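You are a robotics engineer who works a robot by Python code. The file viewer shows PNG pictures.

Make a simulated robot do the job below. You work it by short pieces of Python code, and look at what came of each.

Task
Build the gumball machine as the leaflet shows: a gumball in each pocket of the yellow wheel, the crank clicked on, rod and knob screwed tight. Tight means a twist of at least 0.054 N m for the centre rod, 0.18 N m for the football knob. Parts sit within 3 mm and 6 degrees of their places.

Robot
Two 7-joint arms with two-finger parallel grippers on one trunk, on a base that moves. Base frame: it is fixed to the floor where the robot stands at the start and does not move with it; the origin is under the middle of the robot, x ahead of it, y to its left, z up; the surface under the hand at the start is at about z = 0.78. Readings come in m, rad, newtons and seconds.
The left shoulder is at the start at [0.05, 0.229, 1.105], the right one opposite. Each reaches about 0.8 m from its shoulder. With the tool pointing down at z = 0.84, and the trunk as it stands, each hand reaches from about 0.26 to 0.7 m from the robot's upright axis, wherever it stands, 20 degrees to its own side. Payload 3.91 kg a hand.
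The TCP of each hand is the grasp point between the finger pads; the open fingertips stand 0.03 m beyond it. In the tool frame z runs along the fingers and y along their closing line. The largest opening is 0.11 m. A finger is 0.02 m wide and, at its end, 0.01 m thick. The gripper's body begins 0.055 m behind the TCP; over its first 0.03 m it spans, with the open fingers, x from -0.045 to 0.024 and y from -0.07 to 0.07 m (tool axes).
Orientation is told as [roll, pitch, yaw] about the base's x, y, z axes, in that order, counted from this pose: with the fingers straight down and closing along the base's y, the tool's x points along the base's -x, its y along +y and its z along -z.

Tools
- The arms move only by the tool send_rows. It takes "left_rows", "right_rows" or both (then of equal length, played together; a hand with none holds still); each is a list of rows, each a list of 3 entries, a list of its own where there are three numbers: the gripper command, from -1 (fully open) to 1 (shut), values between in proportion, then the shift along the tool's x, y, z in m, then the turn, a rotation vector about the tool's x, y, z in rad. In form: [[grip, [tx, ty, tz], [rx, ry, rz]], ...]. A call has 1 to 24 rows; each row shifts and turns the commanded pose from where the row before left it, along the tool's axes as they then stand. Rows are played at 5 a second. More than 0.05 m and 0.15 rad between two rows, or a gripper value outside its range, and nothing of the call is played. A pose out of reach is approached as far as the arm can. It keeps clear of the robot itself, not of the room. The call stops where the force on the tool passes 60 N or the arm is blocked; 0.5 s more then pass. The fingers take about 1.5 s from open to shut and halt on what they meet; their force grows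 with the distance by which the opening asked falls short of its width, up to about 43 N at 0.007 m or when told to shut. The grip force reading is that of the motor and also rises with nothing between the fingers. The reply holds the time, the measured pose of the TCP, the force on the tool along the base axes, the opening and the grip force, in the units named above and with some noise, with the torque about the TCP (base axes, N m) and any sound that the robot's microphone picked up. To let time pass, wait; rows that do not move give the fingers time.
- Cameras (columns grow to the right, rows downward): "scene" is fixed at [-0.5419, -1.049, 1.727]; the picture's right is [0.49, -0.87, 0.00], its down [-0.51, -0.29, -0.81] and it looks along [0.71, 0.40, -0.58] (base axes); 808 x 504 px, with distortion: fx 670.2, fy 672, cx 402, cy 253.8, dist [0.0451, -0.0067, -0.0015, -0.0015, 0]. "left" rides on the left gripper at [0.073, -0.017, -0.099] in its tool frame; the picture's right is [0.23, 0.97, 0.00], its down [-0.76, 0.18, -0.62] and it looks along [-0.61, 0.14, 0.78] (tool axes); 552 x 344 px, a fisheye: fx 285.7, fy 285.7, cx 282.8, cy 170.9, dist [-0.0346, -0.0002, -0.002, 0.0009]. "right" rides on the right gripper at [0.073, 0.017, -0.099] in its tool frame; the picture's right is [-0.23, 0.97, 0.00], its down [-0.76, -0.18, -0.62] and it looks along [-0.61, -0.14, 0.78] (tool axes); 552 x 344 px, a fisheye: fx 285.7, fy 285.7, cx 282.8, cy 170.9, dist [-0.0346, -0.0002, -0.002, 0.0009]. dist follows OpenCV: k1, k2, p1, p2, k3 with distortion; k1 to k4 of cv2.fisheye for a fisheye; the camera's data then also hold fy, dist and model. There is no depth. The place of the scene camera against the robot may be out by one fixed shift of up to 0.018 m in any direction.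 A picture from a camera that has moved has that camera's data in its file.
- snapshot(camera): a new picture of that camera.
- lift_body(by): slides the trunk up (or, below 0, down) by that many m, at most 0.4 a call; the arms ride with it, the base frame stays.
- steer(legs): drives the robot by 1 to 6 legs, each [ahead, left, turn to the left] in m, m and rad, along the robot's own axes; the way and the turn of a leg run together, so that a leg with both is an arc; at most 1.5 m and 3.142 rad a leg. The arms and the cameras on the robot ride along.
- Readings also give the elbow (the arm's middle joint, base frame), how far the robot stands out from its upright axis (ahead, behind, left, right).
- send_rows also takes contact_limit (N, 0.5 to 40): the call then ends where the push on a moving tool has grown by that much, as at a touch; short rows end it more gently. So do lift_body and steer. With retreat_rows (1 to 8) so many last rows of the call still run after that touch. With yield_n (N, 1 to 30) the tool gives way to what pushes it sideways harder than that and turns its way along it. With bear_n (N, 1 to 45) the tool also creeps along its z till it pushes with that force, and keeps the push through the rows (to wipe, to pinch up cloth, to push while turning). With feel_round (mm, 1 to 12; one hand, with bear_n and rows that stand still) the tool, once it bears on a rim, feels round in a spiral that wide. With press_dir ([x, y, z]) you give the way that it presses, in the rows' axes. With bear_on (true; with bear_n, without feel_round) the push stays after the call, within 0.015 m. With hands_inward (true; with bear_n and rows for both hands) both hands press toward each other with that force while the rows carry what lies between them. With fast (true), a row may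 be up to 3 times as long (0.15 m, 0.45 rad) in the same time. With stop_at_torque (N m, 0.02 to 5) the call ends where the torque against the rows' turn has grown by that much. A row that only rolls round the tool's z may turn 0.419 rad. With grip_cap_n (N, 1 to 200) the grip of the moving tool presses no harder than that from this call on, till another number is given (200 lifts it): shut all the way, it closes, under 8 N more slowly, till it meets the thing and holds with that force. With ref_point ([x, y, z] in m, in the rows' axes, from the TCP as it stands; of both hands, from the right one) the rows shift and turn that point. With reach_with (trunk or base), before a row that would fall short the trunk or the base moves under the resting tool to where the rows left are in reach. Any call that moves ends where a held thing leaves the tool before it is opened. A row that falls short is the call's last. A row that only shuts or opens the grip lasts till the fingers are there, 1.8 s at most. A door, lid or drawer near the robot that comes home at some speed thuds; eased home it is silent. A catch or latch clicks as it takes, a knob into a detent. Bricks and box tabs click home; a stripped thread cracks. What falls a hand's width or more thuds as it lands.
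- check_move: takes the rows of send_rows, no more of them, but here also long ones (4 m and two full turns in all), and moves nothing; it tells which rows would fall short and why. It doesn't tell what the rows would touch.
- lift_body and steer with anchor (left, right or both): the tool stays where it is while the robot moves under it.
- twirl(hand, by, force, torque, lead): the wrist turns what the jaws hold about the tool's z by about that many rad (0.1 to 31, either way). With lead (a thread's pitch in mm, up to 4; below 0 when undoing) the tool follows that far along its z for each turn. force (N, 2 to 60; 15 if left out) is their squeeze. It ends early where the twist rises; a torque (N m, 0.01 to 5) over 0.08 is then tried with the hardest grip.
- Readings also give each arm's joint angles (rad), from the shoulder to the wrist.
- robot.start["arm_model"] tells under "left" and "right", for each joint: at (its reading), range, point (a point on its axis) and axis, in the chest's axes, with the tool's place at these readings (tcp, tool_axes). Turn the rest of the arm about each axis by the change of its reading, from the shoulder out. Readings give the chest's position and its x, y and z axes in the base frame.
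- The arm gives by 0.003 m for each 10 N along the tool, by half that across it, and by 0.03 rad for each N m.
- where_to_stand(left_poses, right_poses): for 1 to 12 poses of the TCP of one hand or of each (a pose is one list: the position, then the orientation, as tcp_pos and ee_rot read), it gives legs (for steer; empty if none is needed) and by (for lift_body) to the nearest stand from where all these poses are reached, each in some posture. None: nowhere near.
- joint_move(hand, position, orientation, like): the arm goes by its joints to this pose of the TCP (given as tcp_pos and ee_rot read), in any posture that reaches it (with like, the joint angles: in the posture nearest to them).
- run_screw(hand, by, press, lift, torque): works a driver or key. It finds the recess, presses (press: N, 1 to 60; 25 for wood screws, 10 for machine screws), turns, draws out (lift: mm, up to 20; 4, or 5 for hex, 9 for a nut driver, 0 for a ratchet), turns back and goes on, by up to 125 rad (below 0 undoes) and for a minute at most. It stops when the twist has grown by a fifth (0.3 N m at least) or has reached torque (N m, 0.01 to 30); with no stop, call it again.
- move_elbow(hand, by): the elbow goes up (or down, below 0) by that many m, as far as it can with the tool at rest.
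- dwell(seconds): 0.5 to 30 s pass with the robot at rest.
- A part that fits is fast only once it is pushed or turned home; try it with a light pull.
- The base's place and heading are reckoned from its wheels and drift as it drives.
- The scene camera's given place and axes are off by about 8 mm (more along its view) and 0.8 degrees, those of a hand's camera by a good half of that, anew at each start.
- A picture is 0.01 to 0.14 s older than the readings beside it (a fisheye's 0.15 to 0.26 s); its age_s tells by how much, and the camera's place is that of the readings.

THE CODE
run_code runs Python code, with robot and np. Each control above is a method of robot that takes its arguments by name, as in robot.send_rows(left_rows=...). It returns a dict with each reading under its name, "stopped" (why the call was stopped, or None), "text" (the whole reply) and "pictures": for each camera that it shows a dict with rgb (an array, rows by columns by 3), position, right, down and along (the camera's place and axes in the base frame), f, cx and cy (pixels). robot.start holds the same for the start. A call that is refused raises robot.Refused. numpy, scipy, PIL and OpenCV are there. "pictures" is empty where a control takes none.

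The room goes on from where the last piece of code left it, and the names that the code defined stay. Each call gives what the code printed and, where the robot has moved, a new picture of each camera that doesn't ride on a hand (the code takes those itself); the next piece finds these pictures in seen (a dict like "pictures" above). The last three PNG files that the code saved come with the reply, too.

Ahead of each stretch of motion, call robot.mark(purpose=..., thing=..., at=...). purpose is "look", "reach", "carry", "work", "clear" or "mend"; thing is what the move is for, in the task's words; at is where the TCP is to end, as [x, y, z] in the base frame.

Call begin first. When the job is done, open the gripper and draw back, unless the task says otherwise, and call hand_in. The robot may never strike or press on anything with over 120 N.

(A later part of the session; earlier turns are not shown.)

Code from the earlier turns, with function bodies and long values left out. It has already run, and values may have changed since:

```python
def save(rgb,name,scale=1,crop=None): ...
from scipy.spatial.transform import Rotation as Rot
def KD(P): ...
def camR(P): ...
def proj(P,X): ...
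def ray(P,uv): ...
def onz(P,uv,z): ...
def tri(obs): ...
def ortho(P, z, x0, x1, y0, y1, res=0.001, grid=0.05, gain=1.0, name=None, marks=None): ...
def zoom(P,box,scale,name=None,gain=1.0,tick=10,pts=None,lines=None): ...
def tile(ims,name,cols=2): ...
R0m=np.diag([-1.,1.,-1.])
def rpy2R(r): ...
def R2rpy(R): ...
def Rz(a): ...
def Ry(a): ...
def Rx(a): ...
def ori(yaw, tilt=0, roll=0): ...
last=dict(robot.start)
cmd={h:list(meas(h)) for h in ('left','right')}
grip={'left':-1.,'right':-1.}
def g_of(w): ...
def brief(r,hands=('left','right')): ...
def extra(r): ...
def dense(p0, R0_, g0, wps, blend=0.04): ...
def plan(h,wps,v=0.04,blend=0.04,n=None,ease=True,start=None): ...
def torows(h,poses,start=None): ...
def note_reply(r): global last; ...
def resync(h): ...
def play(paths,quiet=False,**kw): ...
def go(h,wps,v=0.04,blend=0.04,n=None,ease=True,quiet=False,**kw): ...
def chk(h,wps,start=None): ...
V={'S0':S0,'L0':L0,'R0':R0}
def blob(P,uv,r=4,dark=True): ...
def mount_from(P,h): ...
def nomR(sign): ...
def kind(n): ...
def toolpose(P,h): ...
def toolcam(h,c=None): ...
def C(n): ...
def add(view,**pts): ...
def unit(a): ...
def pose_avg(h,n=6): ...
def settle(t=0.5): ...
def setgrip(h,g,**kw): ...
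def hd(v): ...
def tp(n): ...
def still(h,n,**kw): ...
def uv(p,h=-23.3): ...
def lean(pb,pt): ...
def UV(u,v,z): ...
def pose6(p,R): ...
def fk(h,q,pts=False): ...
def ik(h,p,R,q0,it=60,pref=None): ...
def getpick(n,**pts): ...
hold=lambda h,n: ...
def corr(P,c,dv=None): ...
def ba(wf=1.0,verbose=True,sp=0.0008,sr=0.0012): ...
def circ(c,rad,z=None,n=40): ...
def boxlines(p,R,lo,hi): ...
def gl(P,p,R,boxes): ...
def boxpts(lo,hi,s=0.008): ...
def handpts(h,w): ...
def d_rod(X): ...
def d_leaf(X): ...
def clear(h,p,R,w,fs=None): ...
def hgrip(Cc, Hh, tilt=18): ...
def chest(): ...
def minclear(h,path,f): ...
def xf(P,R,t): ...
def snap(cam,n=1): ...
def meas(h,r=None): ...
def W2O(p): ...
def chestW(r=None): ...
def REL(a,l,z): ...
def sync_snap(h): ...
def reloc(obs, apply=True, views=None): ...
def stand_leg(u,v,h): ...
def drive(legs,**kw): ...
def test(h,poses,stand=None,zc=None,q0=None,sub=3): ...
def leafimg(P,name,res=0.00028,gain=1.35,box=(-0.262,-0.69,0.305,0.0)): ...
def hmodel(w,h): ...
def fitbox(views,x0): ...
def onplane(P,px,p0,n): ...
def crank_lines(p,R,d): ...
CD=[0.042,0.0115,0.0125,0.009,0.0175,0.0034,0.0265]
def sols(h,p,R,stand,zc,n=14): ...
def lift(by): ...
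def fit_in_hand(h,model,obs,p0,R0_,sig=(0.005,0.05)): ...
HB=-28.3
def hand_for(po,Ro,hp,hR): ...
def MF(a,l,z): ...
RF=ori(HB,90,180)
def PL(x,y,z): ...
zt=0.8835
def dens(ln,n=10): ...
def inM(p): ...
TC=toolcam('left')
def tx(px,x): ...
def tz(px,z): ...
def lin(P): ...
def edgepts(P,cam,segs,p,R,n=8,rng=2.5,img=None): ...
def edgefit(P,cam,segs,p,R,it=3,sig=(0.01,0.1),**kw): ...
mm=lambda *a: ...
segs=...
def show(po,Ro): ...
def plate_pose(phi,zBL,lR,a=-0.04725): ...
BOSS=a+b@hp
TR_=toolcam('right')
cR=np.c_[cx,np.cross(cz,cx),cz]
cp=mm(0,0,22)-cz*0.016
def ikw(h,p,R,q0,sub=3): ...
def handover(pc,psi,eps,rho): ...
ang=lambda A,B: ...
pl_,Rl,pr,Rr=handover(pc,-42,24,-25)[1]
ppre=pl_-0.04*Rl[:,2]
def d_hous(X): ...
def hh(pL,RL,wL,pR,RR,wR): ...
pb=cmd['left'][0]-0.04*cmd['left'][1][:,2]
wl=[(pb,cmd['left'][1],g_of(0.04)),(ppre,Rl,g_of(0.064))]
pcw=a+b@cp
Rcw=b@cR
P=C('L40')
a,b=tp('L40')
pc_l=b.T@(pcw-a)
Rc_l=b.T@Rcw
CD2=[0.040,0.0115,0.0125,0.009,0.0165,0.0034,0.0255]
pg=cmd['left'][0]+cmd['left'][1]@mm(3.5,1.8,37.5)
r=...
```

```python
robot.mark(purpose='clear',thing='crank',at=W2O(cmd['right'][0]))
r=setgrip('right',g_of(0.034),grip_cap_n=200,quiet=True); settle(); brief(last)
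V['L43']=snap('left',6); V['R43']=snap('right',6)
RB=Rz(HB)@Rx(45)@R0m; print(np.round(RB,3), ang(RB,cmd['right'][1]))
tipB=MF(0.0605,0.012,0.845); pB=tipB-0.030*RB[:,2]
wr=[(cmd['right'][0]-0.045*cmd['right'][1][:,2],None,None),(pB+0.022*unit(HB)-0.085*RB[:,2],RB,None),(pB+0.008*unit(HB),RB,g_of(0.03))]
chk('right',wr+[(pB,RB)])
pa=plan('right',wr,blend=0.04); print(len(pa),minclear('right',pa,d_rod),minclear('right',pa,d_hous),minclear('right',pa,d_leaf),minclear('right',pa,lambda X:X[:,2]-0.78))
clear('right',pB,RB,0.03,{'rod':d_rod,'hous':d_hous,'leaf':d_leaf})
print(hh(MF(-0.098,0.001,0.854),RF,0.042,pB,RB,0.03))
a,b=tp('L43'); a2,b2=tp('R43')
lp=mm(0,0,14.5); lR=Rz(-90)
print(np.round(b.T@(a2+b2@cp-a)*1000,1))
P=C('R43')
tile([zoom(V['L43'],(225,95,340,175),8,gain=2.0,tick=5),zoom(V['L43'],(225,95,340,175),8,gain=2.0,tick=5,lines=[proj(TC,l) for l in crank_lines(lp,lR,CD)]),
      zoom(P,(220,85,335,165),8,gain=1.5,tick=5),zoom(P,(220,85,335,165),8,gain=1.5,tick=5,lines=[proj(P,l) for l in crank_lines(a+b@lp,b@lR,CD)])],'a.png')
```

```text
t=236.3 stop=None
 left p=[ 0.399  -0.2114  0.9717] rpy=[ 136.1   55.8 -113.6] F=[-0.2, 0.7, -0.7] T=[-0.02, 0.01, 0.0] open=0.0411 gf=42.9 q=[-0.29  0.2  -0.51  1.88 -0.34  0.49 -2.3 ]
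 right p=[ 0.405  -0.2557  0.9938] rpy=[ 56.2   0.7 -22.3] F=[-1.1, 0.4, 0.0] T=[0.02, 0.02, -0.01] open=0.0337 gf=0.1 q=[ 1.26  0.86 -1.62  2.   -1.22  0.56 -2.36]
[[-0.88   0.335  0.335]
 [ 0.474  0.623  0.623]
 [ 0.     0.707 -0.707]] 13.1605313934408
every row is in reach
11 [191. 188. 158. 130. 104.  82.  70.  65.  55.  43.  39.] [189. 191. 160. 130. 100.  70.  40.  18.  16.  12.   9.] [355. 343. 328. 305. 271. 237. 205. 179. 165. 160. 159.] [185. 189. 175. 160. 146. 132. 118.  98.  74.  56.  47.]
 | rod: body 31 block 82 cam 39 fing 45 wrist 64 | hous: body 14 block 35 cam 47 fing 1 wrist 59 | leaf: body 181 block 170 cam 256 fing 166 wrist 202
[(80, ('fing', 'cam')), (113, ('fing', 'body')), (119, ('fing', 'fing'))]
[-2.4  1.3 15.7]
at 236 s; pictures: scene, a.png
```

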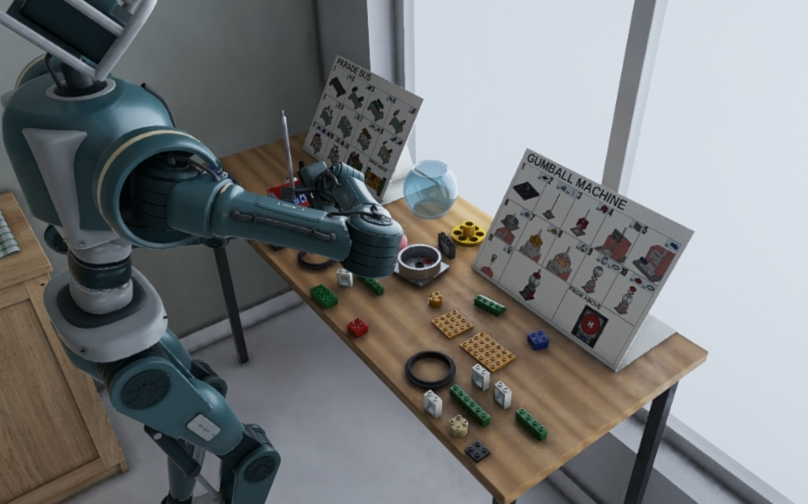

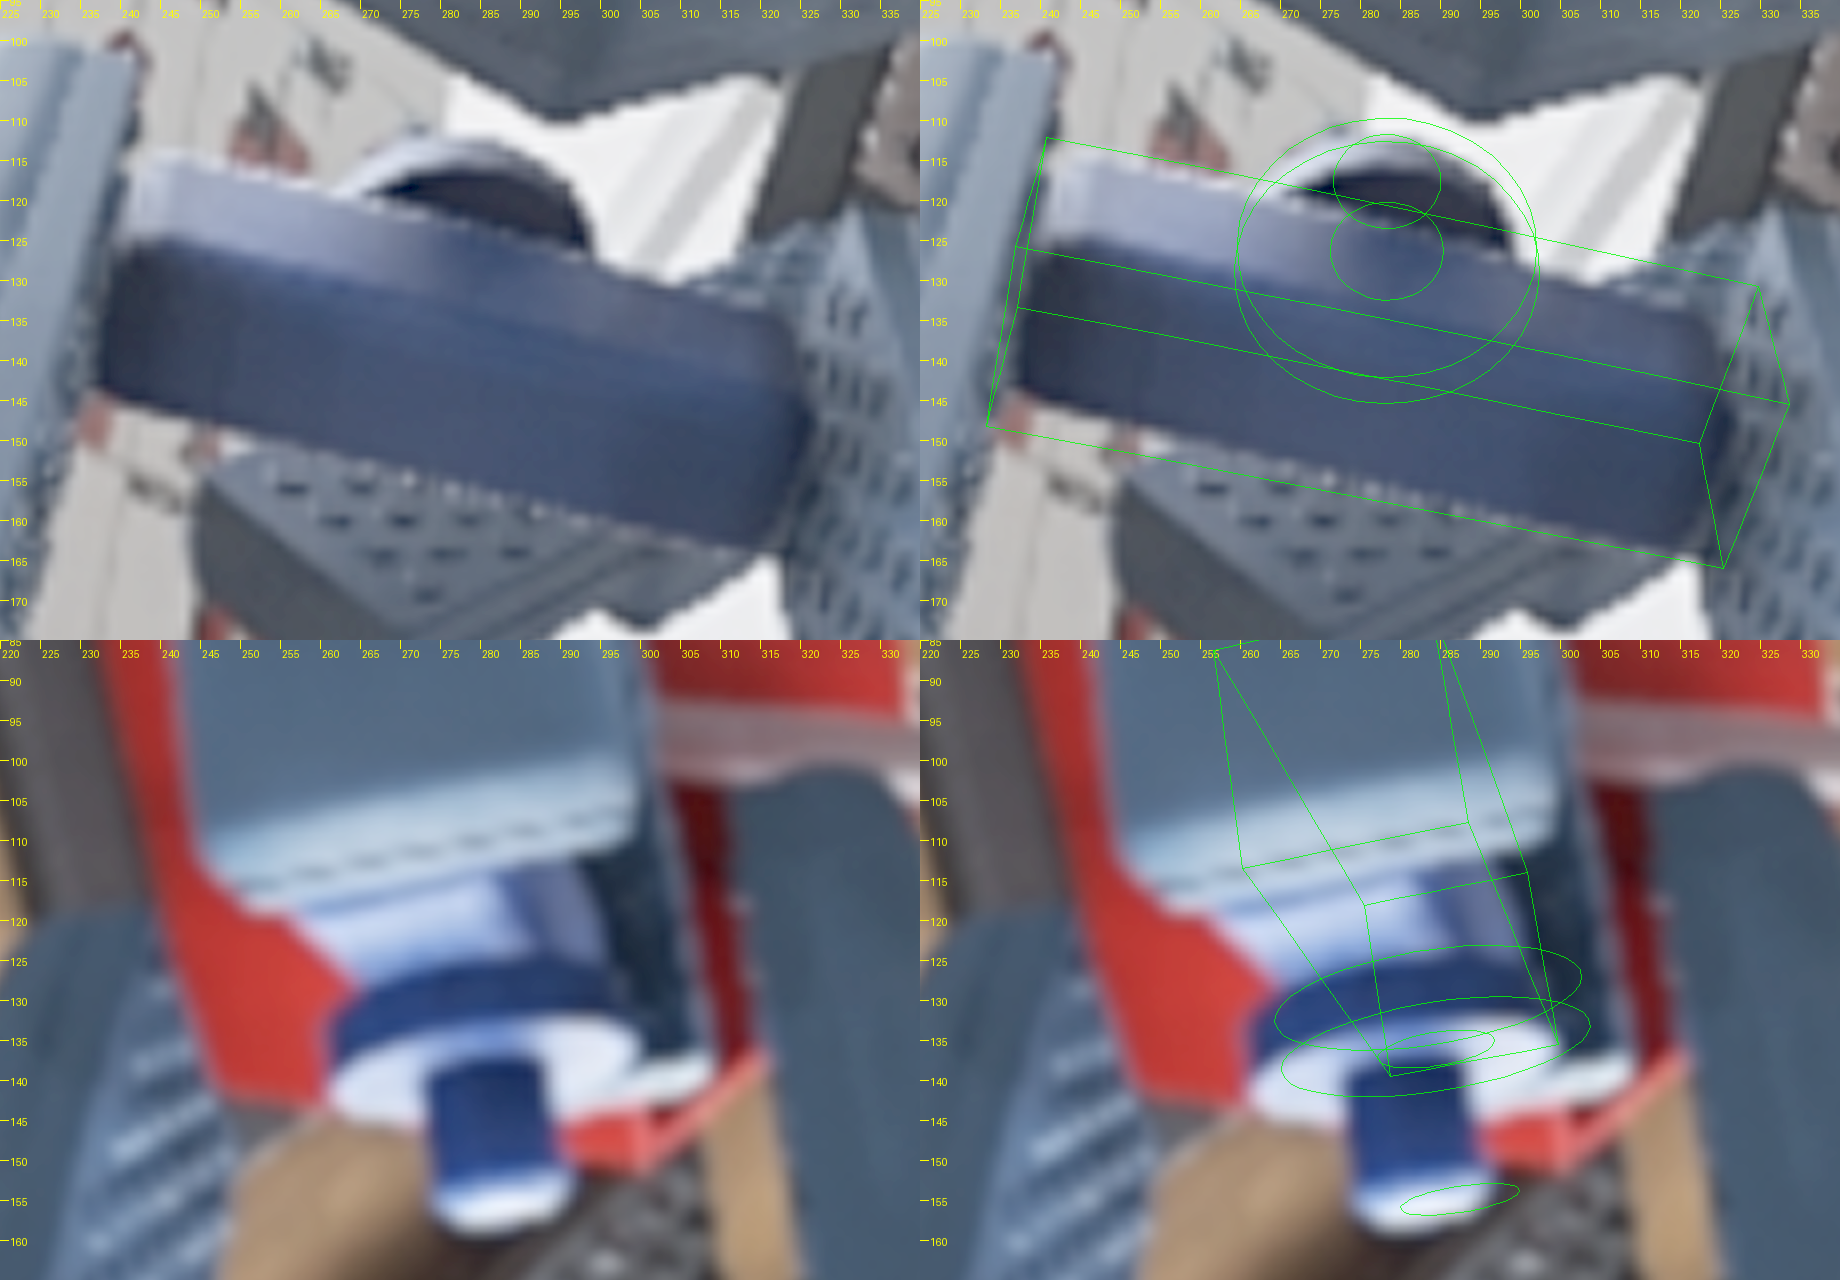

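```python
lp=mm(-0.9,-0.2,15.3)
pH=MF(-0.116,0.0009,0.8541)-RF@np.r_[lp[:2],0]
wr=[(cmd['right'][0]-0.04*cmd['right'][1][:,2],None,None),(pB+0.03*unit(HB)-0.085*RB[:,2],RB,None),(pB+0.008*unit(HB),RB,g_of(0.03))]
pa=plan('right',wr,blend=0.04,n=15)
wl=[(pH-0.025*unit(HB)+[0,0,0.012],RF,1),(pH,RF,1)]
pb_=hold('left',2)+plan('left',wl,blend=0.03,n=13)
print(minclear('right',pa,d_hous),minclear('left',pb_,d_hous),[hh(x[0],x[1],0.042,y[0],y[1],0.034)[0][0] for x,y in zip(pb_,pa)])
print([round(1000*d_hous((x[0]+x[1]@mm(0,0,42))[None])[0]) for x in pb_])
robot.mark(purpose='carry',thing='crank',at=W2O(pH))
r=play({'left':pb_,'right':pa})
settle()
V['L44']=snap('left',8); V['R44']=snap('right',6)
print(inM(tp('L44')[0]),inM(tp('R44')[0]),inM(pB))
P=C('L44'); zoom(P,(170,10,400,240),5,'a.png',gain=1.6,lines=[proj(P,BOSS+circ((0,0,z),rr)@RF.T) for z,rr in((0,0.009),(-0.01,0.009),(-0.01,0.0047))])
P=C('R44'); zoom(P,(100,0,450,250),3,'b.png',gain=1.3,tick=20,lines=[proj(P,dens([MF(0.049,-0.049,0.795),MF(0.049,-0.049,zt),MF(0.049,0.049,zt),MF(-0.049,0.049,zt)]))])
```

```text
[183. 198. 177. 156. 135. 115.  94.  74.  54.  36.  25.  23.  16.  12.   9.] [84. 84. 80. 72. 70. 74. 74. 59. 47. 43. 48. 54. 60. 46. 37.] [10, 21, 29, 41, 57, 76, 95, 111, 118, 127, 130, 127, 121, 104, 93]
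[186, 186, 175, 154, 133, 111, 91, 71, 53, 41, 39, 43, 48, 34, 25]
  > left joints allow a turn about the tool's z of: [0.0, -6.283]
  > right joints allow a turn about the tool's z of: [6.109, -0.524]
  > stops so far: 1
t=239.8 stop=None
 left p=[ 0.4596 -0.0364  0.8547] rpy=[-29.2  89.8 121.6] F=[0.1, 0.2, 0.4] T=[0.03, -0.01, -0.02] open=0.0411 gf=43.2 q=[-0.63 -0.06  0.02  1.9  -0.55  0.33 -2.66]
 right p=[ 0.6163 -0.1351  0.8675] rpy=[ 45.2   0.1 -29.5] F=[-0.8, -0.3, 0.0] T=[-0.06, 0.03, 0.02] open=0.0307 gf=0.1 q=[ 1.15 -0.09 -1.64  0.76 -1.21  0.65 -2.5 ]
  err left [ 2.2 -0.  -0.3] [0.18 0.12 0.14]
  err right [3.  0.5 1.3] [ 0.24  0.   -0.12]
[-0.1144  0.0035  0.8552] [ 0.0693 -0.0064  0.8687] [ 0.0605 -0.0092  0.8662]
at 240 s; pictures: scene, a.png, b.png
```

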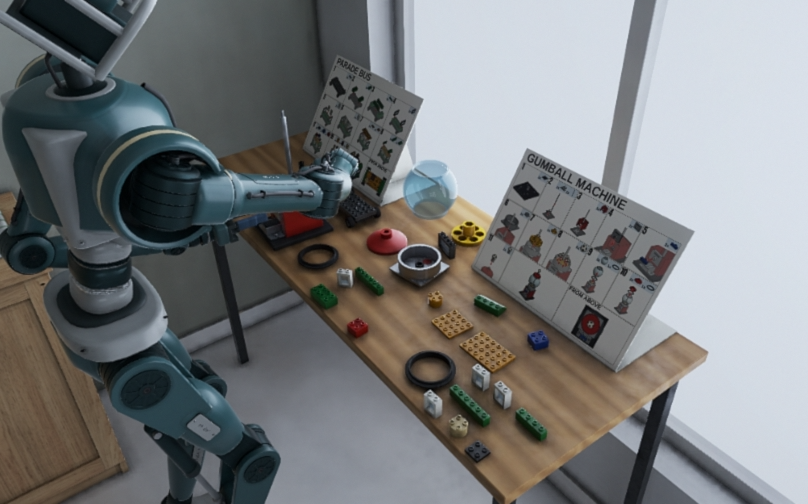

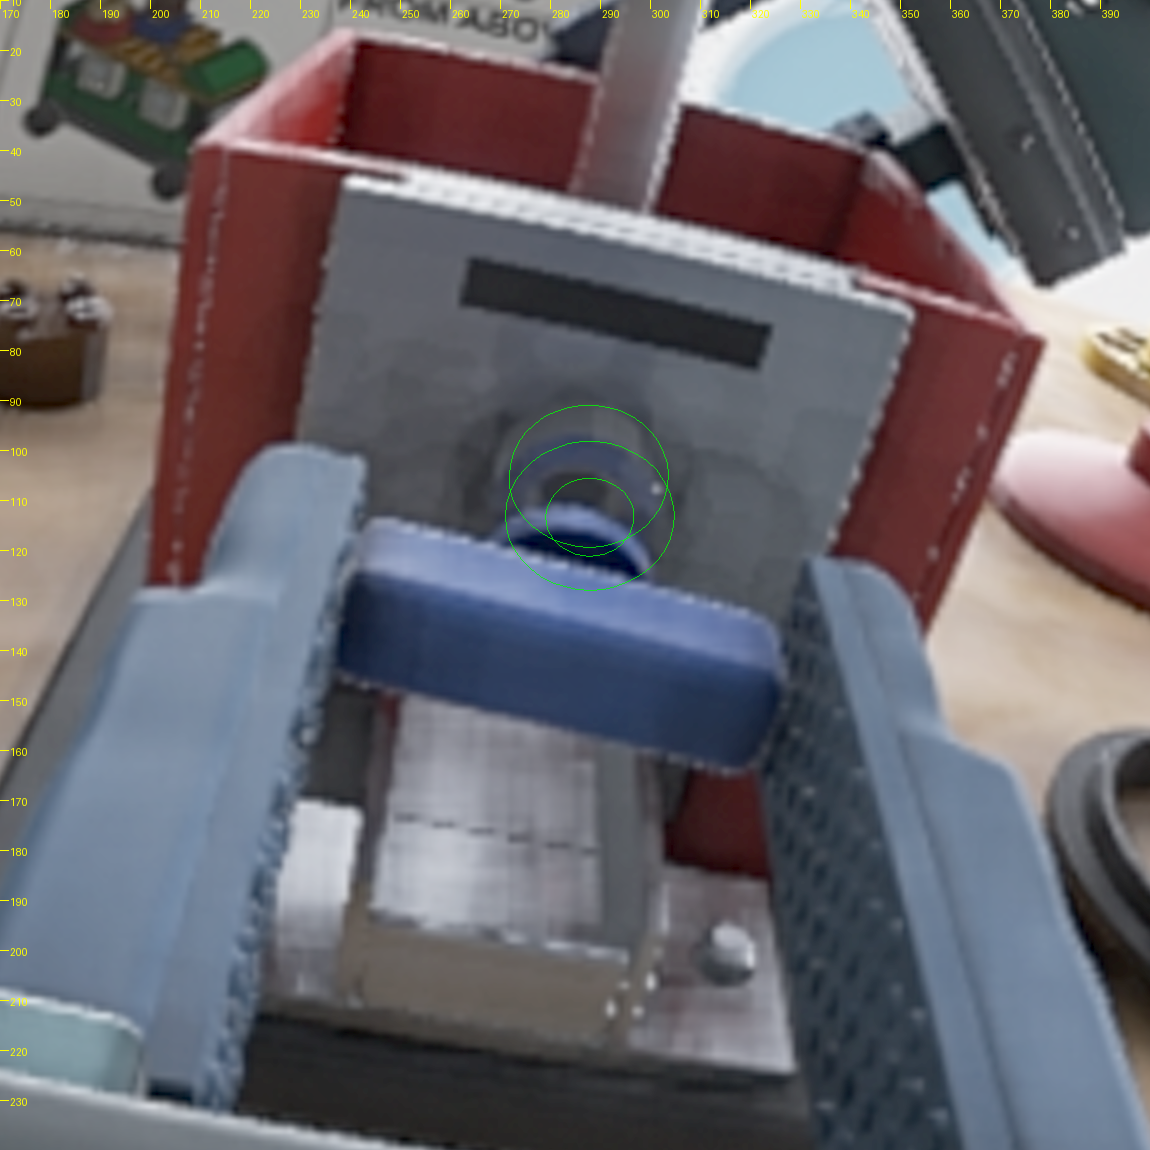

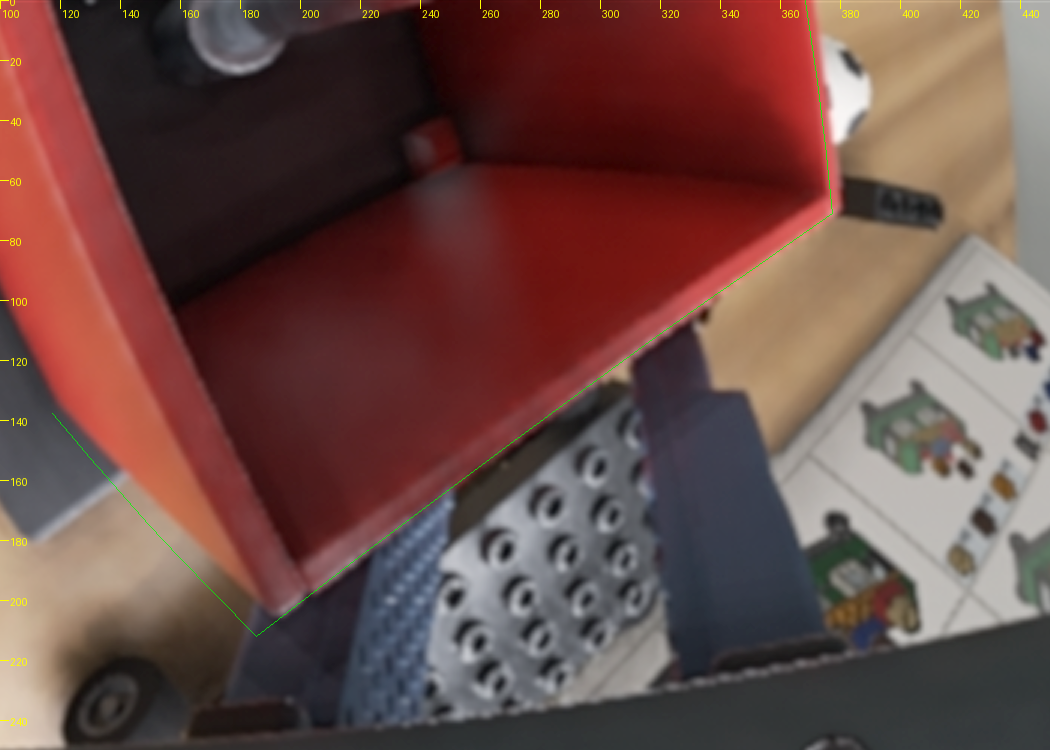

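```python
a,b=tp('L44'); p0=b.T@(BOSS-a); R0_=b.T@RF; print('pred',np.round(p0*1000,1))
sg2=[segs[0],(mm(25,-30.9,0),mm(3,-31.3,0)),(mm(25,31,0),mm(0,31.3,0))]+segs[5:]
p,R,e=edgefit(V['L44'],TC,sg2,p0+mm(0.5,-0.6,0),R0_,rng=1.75,it=5,sig=(0.003,0.01)); print(np.round(p*1000,1),np.round(np.degrees(Rot.from_matrix(R).as_rotvec()),2),e)
p6,R6,e=edgefit(V['L36'],TC,sg2,mm(0,0,31),np.eye(3),rng=1.75,it=5,sig=(0.003,0.01)); print(np.round(p6*1000,1),np.round(np.degrees(Rot.from_matrix(R6).as_rotvec()),2),e)
cl=lambda p,R:[proj(TC,p+circ((0,0,z),rr)@R.T) for z,rr in((0,0.009),(-0.01,0.009),(-0.01,0.0047))]
tile([zoom(V['L36'],(255,100,315,160),14,gain=2.2,tick=5),zoom(V['L36'],(255,100,315,160),14,gain=2.2,tick=5,lines=cl(p6,R6)),zoom(V['L44'],(255,80,315,140),14,gain=1.6,tick=5),zoom(V['L44'],(255,80,315,140),14,gain=1.6,tick=5,lines=cl(p,R)+[proj(TC,l) for l in crank_lines(lp,lR,CD)[-4:-2]])],'a.png')
```

```text
pred [-1.   2.8 58.9]
[-0.5  0.8 57.5] [-0.88  1.17 -0.66] 0.3
[ 0.5 -0.2 30.1] [0.65 0.77 0.37] 0.26
at 240 s; pictures: a.png
```

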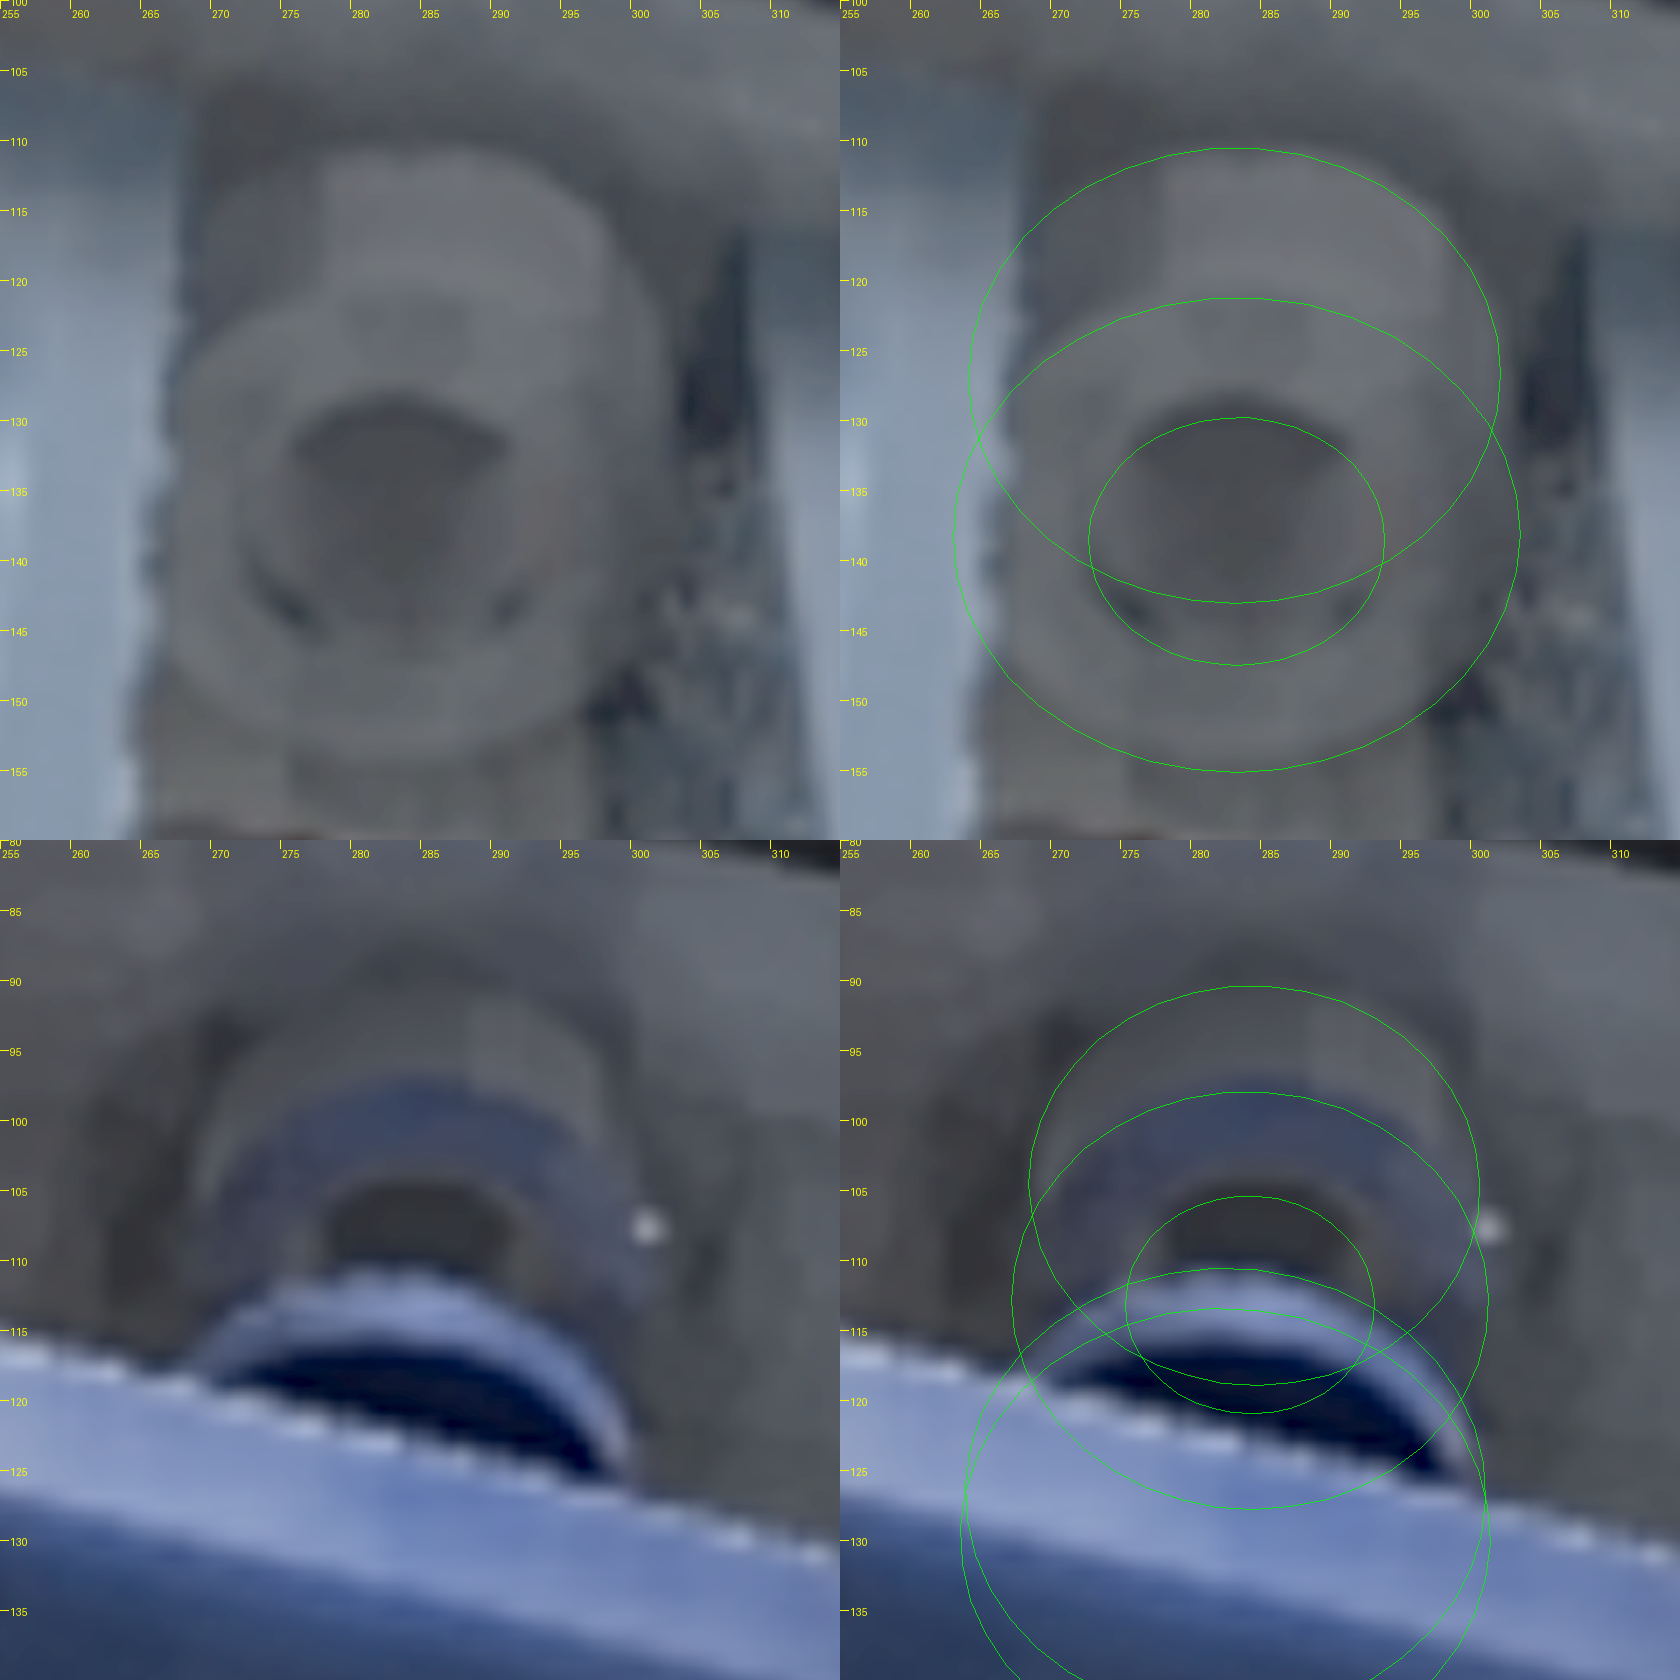

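```python
p0=cmd['left'][0]; q0=cmd['right'][0]
robot.mark(purpose='work',thing='crank',at=W2O(p0+RF@mm(1.1,1.2,16)))
pl_path=[(p0+RF@mm(*s),RF,1) for s in ((0.8,0.9,1),(1.1,1.2,2.5),(1.1,1.2,5),(1.1,1.2,8),(1.1,1.2,11),(1.1,1.2,13))]
pr_path=[(q0-unit(HB)*d/1000,RB,grip['right']) for d in (3,6,8.3,9.5,9.5,9.5)]
r=play({'left':pl_path,'right':pr_path},contact_limit=4)
settle()
V['L45']=snap('left',8); V['R45']=snap('right',6)
print(inM(tp('L45')[0]),inM(tp('R45')[0]),last['left_mean force'],last['right_mean force'])
p,R,e=edgefit(V['L45'],TC,sg2[:1]+sg2[3:],mm(-1.5,-0.4,46),np.eye(3),rng=2.5,it=5,sig=(0.003,0.01)); print(np.round(p*1000,1),np.round(np.degrees(Rot.from_matrix(R).as_rotvec()),2),e)
zoom(V['L45'],(170,10,400,240),5,'a.png',gain=1.6)
P=C('R45'); zoom(P,(100,0,450,250),3,'b.png',gain=1.3,tick=20,lines=[proj(P,dens([MF(0.049,-0.049,0.795),MF(0.049,-0.049,zt),MF(0.049,0.049,zt),MF(-0.049,0.049,zt)]))])
```

```text
> left joints allow a turn about the tool's z of: [0.0, -6.283]
  > right joints allow a turn about the tool's z of: [6.109, -0.524]
  > stops so far: 1
t=241.9 stop=None
 left p=[ 0.4692 -0.0448  0.8562] rpy=[-32.6  89.8 118.2] F=[-0.7, 1.0, -0.1] T=[-0.01, -0.02, 0.0] open=0.0411 gf=42.7 q=[-0.59 -0.06  0.    1.89 -0.56  0.31 -2.66]
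 right p=[ 0.6061 -0.1314  0.8664] rpy=[ 45.1   0.1 -29.6] F=[-0.5, -0.7, 0.3] T=[0.01, 0.0, -0.03] open=0.0307 gf=0.0 q=[ 1.16 -0.06 -1.66  0.83 -1.23  0.62 -2.44]
  err left [ 1.1 -1.   0.1] [0.14 0.08 0.19]
  err right [ 1.1 -0.5  0.2] [ 0.16 -0.02 -0.17]
[-0.1024 -0.0015  0.8558] [ 0.0608 -0.0082  0.8667] [0.5, 0.38, -0.18] [0.07, -0.4, 0.28]
[-1.7 -0.5 46.2] [ 0.14  0.77 -0.76] 0.34
at 243 s; pictures: scene, a.png, b.png
```

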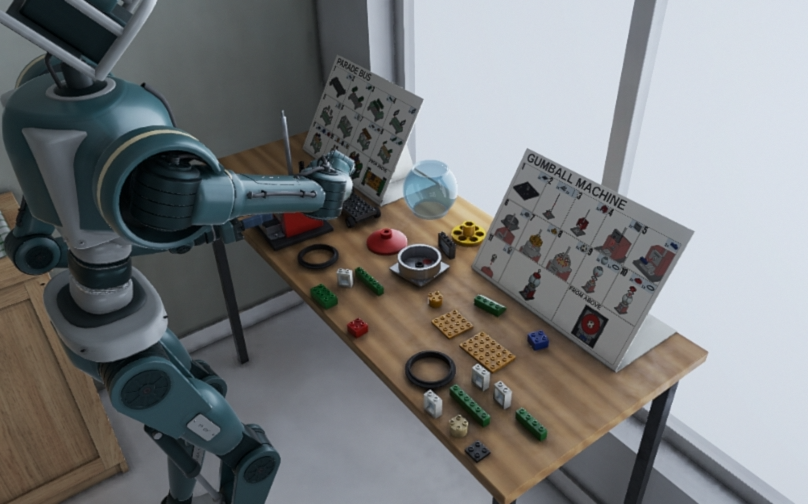

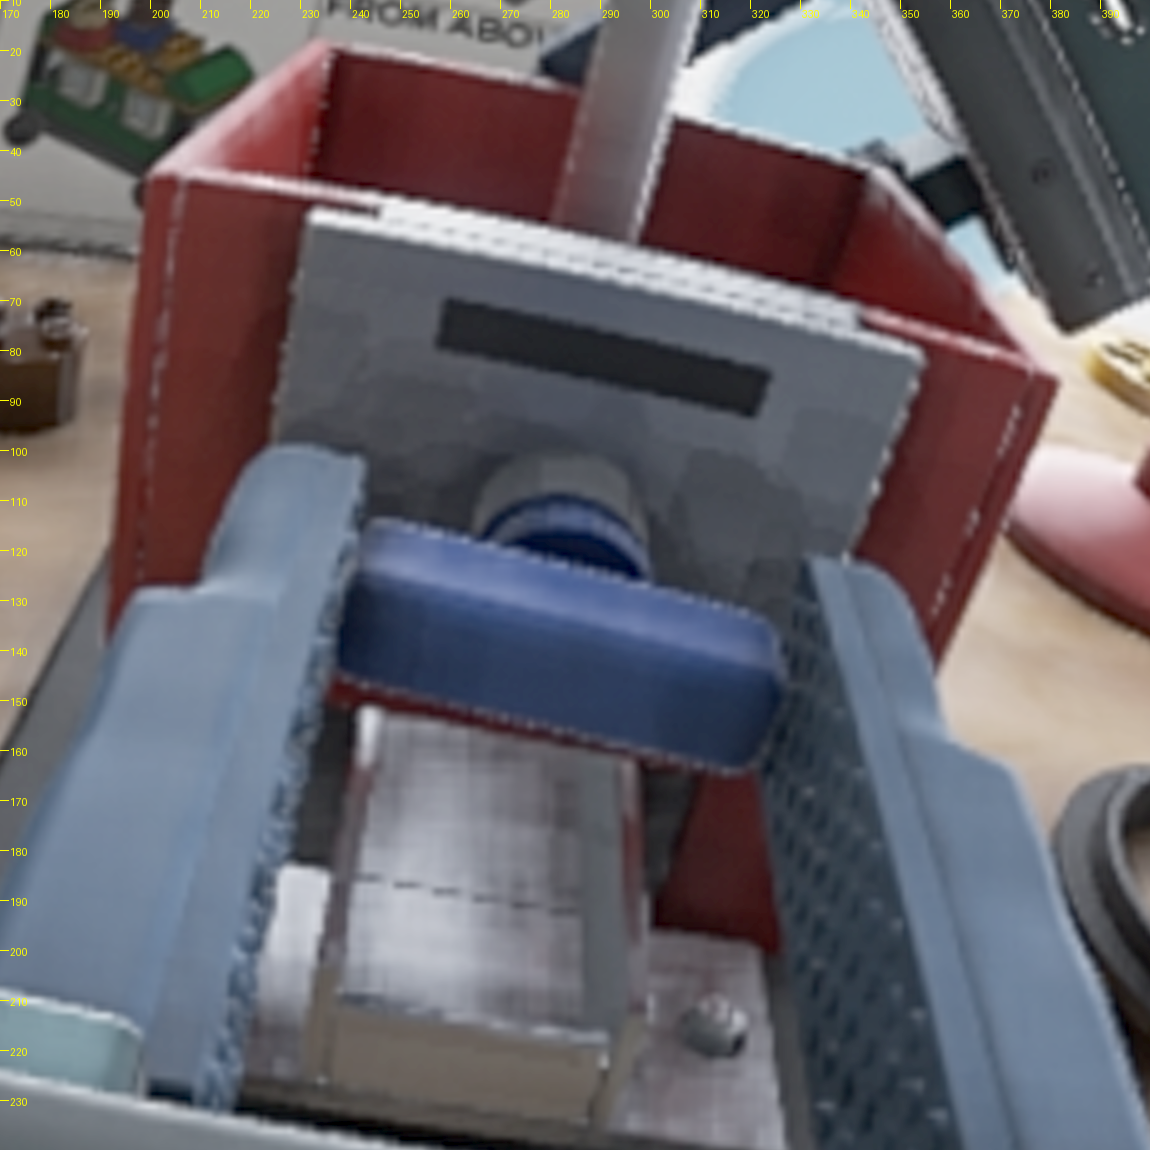

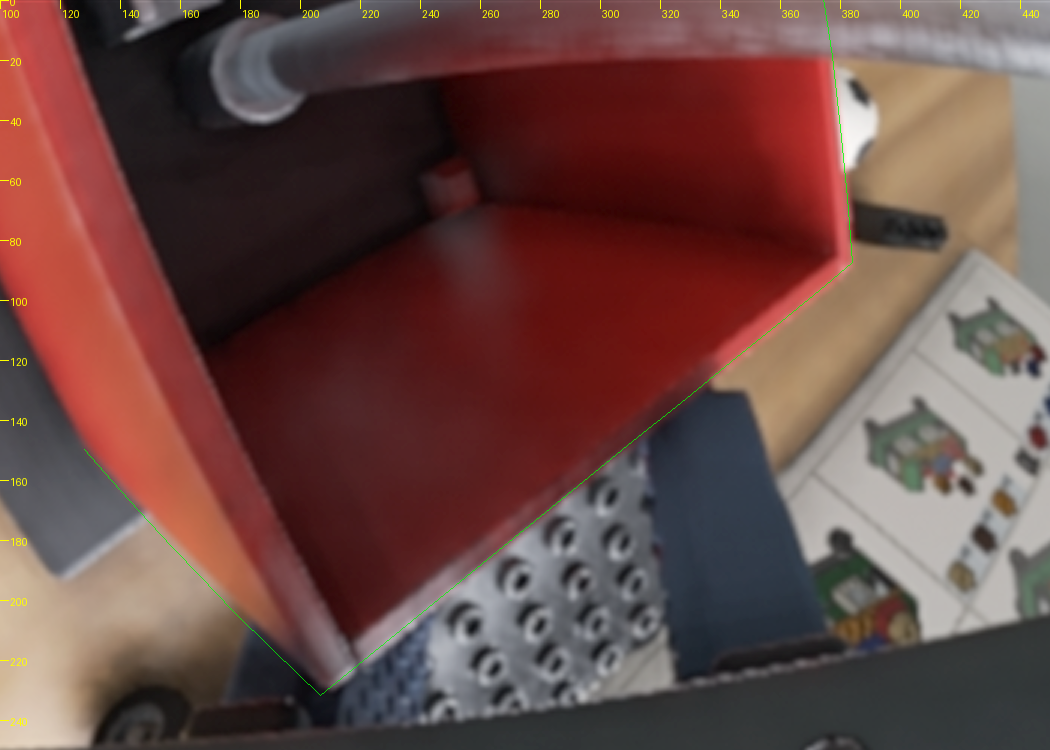

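```python
robot.mark(purpose='work',thing='crank',at=W2O(cmd['left'][0]+RF@mm(0,0,4)))
r=still('left',8,bear_n=10); brief(r); print(r['left_mean force'],r['right_mean force'])
V['L46']=snap('left',8); V['R46']=snap('right',6)
print(inM(tp('L46')[0]),inM(tp('R46')[0]))
p,R,e=edgefit(V['L46'],TC,sg2[:1]+sg2[3:],mm(-1.7,-0.5,43),np.eye(3),rng=2.5,it=5,sig=(0.003,0.01)); print(np.round(p*1000,1),np.round(np.degrees(Rot.from_matrix(R).as_rotvec()),2),e)
zoom(V['L46'],(170,10,400,240),5,'a.png',gain=1.6)
```

```text
> left joints allow a turn about the tool's z of: [0.0, -6.283]
  > heard: snap
  > stops so far: 1
t=244.3 stop=None
 left p=[ 0.4723 -0.045   0.8563] rpy=[-25.2  89.8 125.7] F=[-9.0, 6.7, 2.2] T=[0.01, 0.06, 0.09] open=0.0411 gf=43.0 q=[-0.58 -0.06  0.    1.89 -0.56  0.29 -2.65]
t=244.3 stop=None
 left p=[ 0.4723 -0.045   0.8563] rpy=[-25.2  89.8 125.7] F=[-9.0, 6.7, 2.2] T=[0.01, 0.06, 0.09] open=0.0411 gf=43.0 q=[-0.58 -0.06  0.    1.89 -0.56  0.29 -2.65]
 right p=[ 0.6062 -0.1315  0.8665] rpy=[ 45.1   0.1 -29.5] F=[3.0, -1.3, -1.4] T=[0.02, -0.04, 0.05] open=0.0307 gf=0.3 q=[ 1.16 -0.06 -1.66  0.83 -1.23  0.62 -2.45]
[-6.19, 4.44, 2.46] [2.15, -0.76, -0.67]
[-0.0991  0.0003  0.8573] [ 0.0609 -0.0083  0.8668]
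[-2.1 -0.1 43.7] [ 0.29  0.51 -0.52] 0.37
at 244 s; pictures: scene, a.png
```

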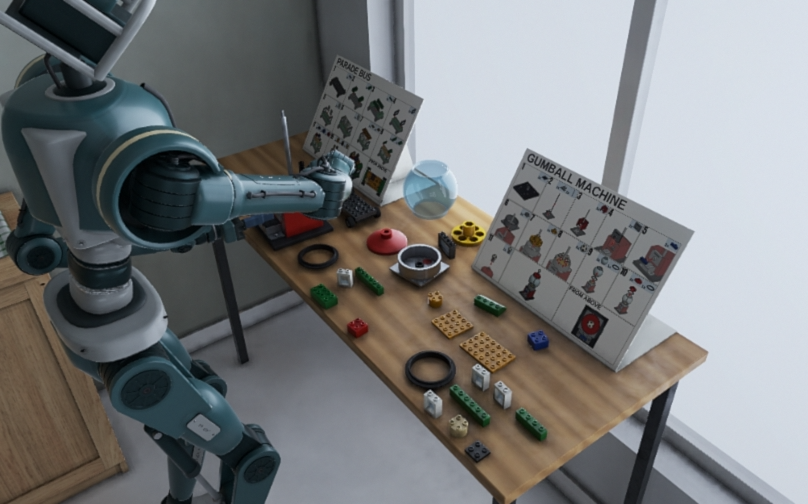

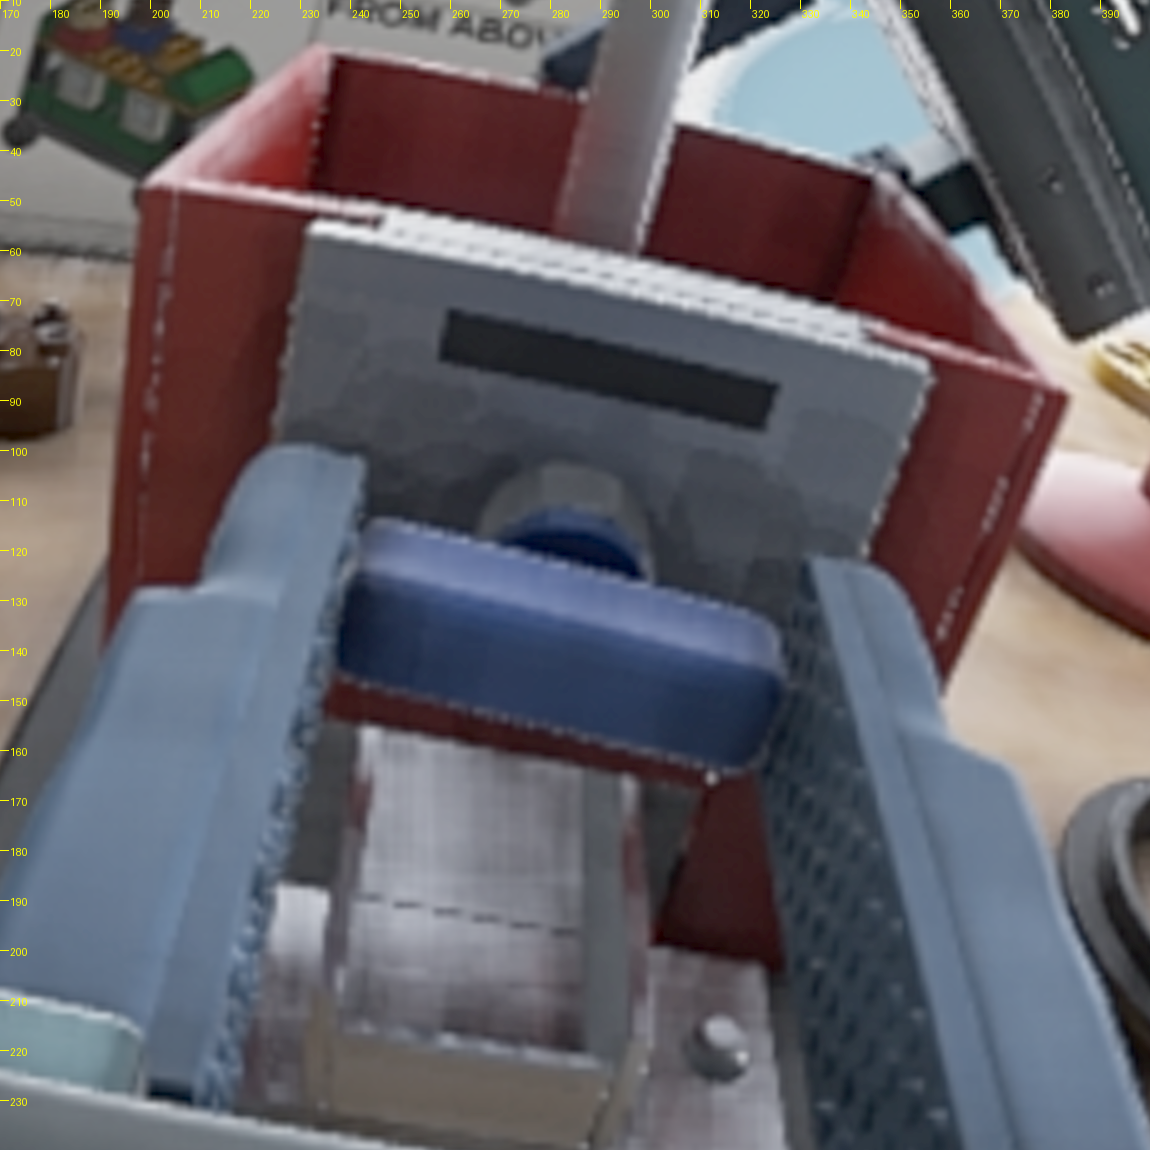

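```python
settle(); print(last['left_mean force'],last['right_mean force'],inM(meas('left')[0]))
cmd['left']=[meas('left')[0]+RF@mm(0,0,3),RF.copy()]
p0=cmd['left'][0]
r=play({'left':[(p0-RF@mm(0,0,d),RF,1) for d in (2,3.5,4.8,4.8,4.8)]}); settle(); print(last['left_mean force'],last['right_mean force'])
V['L47']=snap('left',8); print(inM(tp('L47')[0]))
p,R,e=edgefit(V['L47'],TC,sg2[:1]+sg2[3:],mm(-2,-0.2,44),np.eye(3),rng=2.5,it=5,sig=(0.003,0.01)); print(np.round(p*1000,1),np.round(np.degrees(Rot.from_matrix(R).as_rotvec()),2),e)
tile([zoom(V[n],(220,40,370,180),6,gain=1.6) for n in ('L46','L47')],'a.png')
```

```text
[-9.25, 5.67, 2.94] [2.44, -1.19, -1.12] [-0.0987  0.0004  0.8563]
  > left joints allow a turn about the tool's z of: [0.0, -6.283]
  > stops so far: 1
t=245.9 stop=None
 left p=[ 0.4707 -0.0447  0.8569] rpy=[-42.9  89.8 107.9] F=[2.3, 1.4, 0.0] T=[-0.02, -0.02, 0.07] open=0.0411 gf=42.8 q=[-0.58 -0.07  0.    1.89 -0.56  0.3  -2.66]
  err left [-0.  -0.5  0.6] [0.15 0.05 0.25]
[1.43, 0.32, 0.64] [1.51, -0.87, 0.51]
[-0.0982  0.0003  0.8563]
[-2.  -0.1 43.6] [ 0.27  0.57 -0.55] 0.37
at 246 s; pictures: scene, a.png
```

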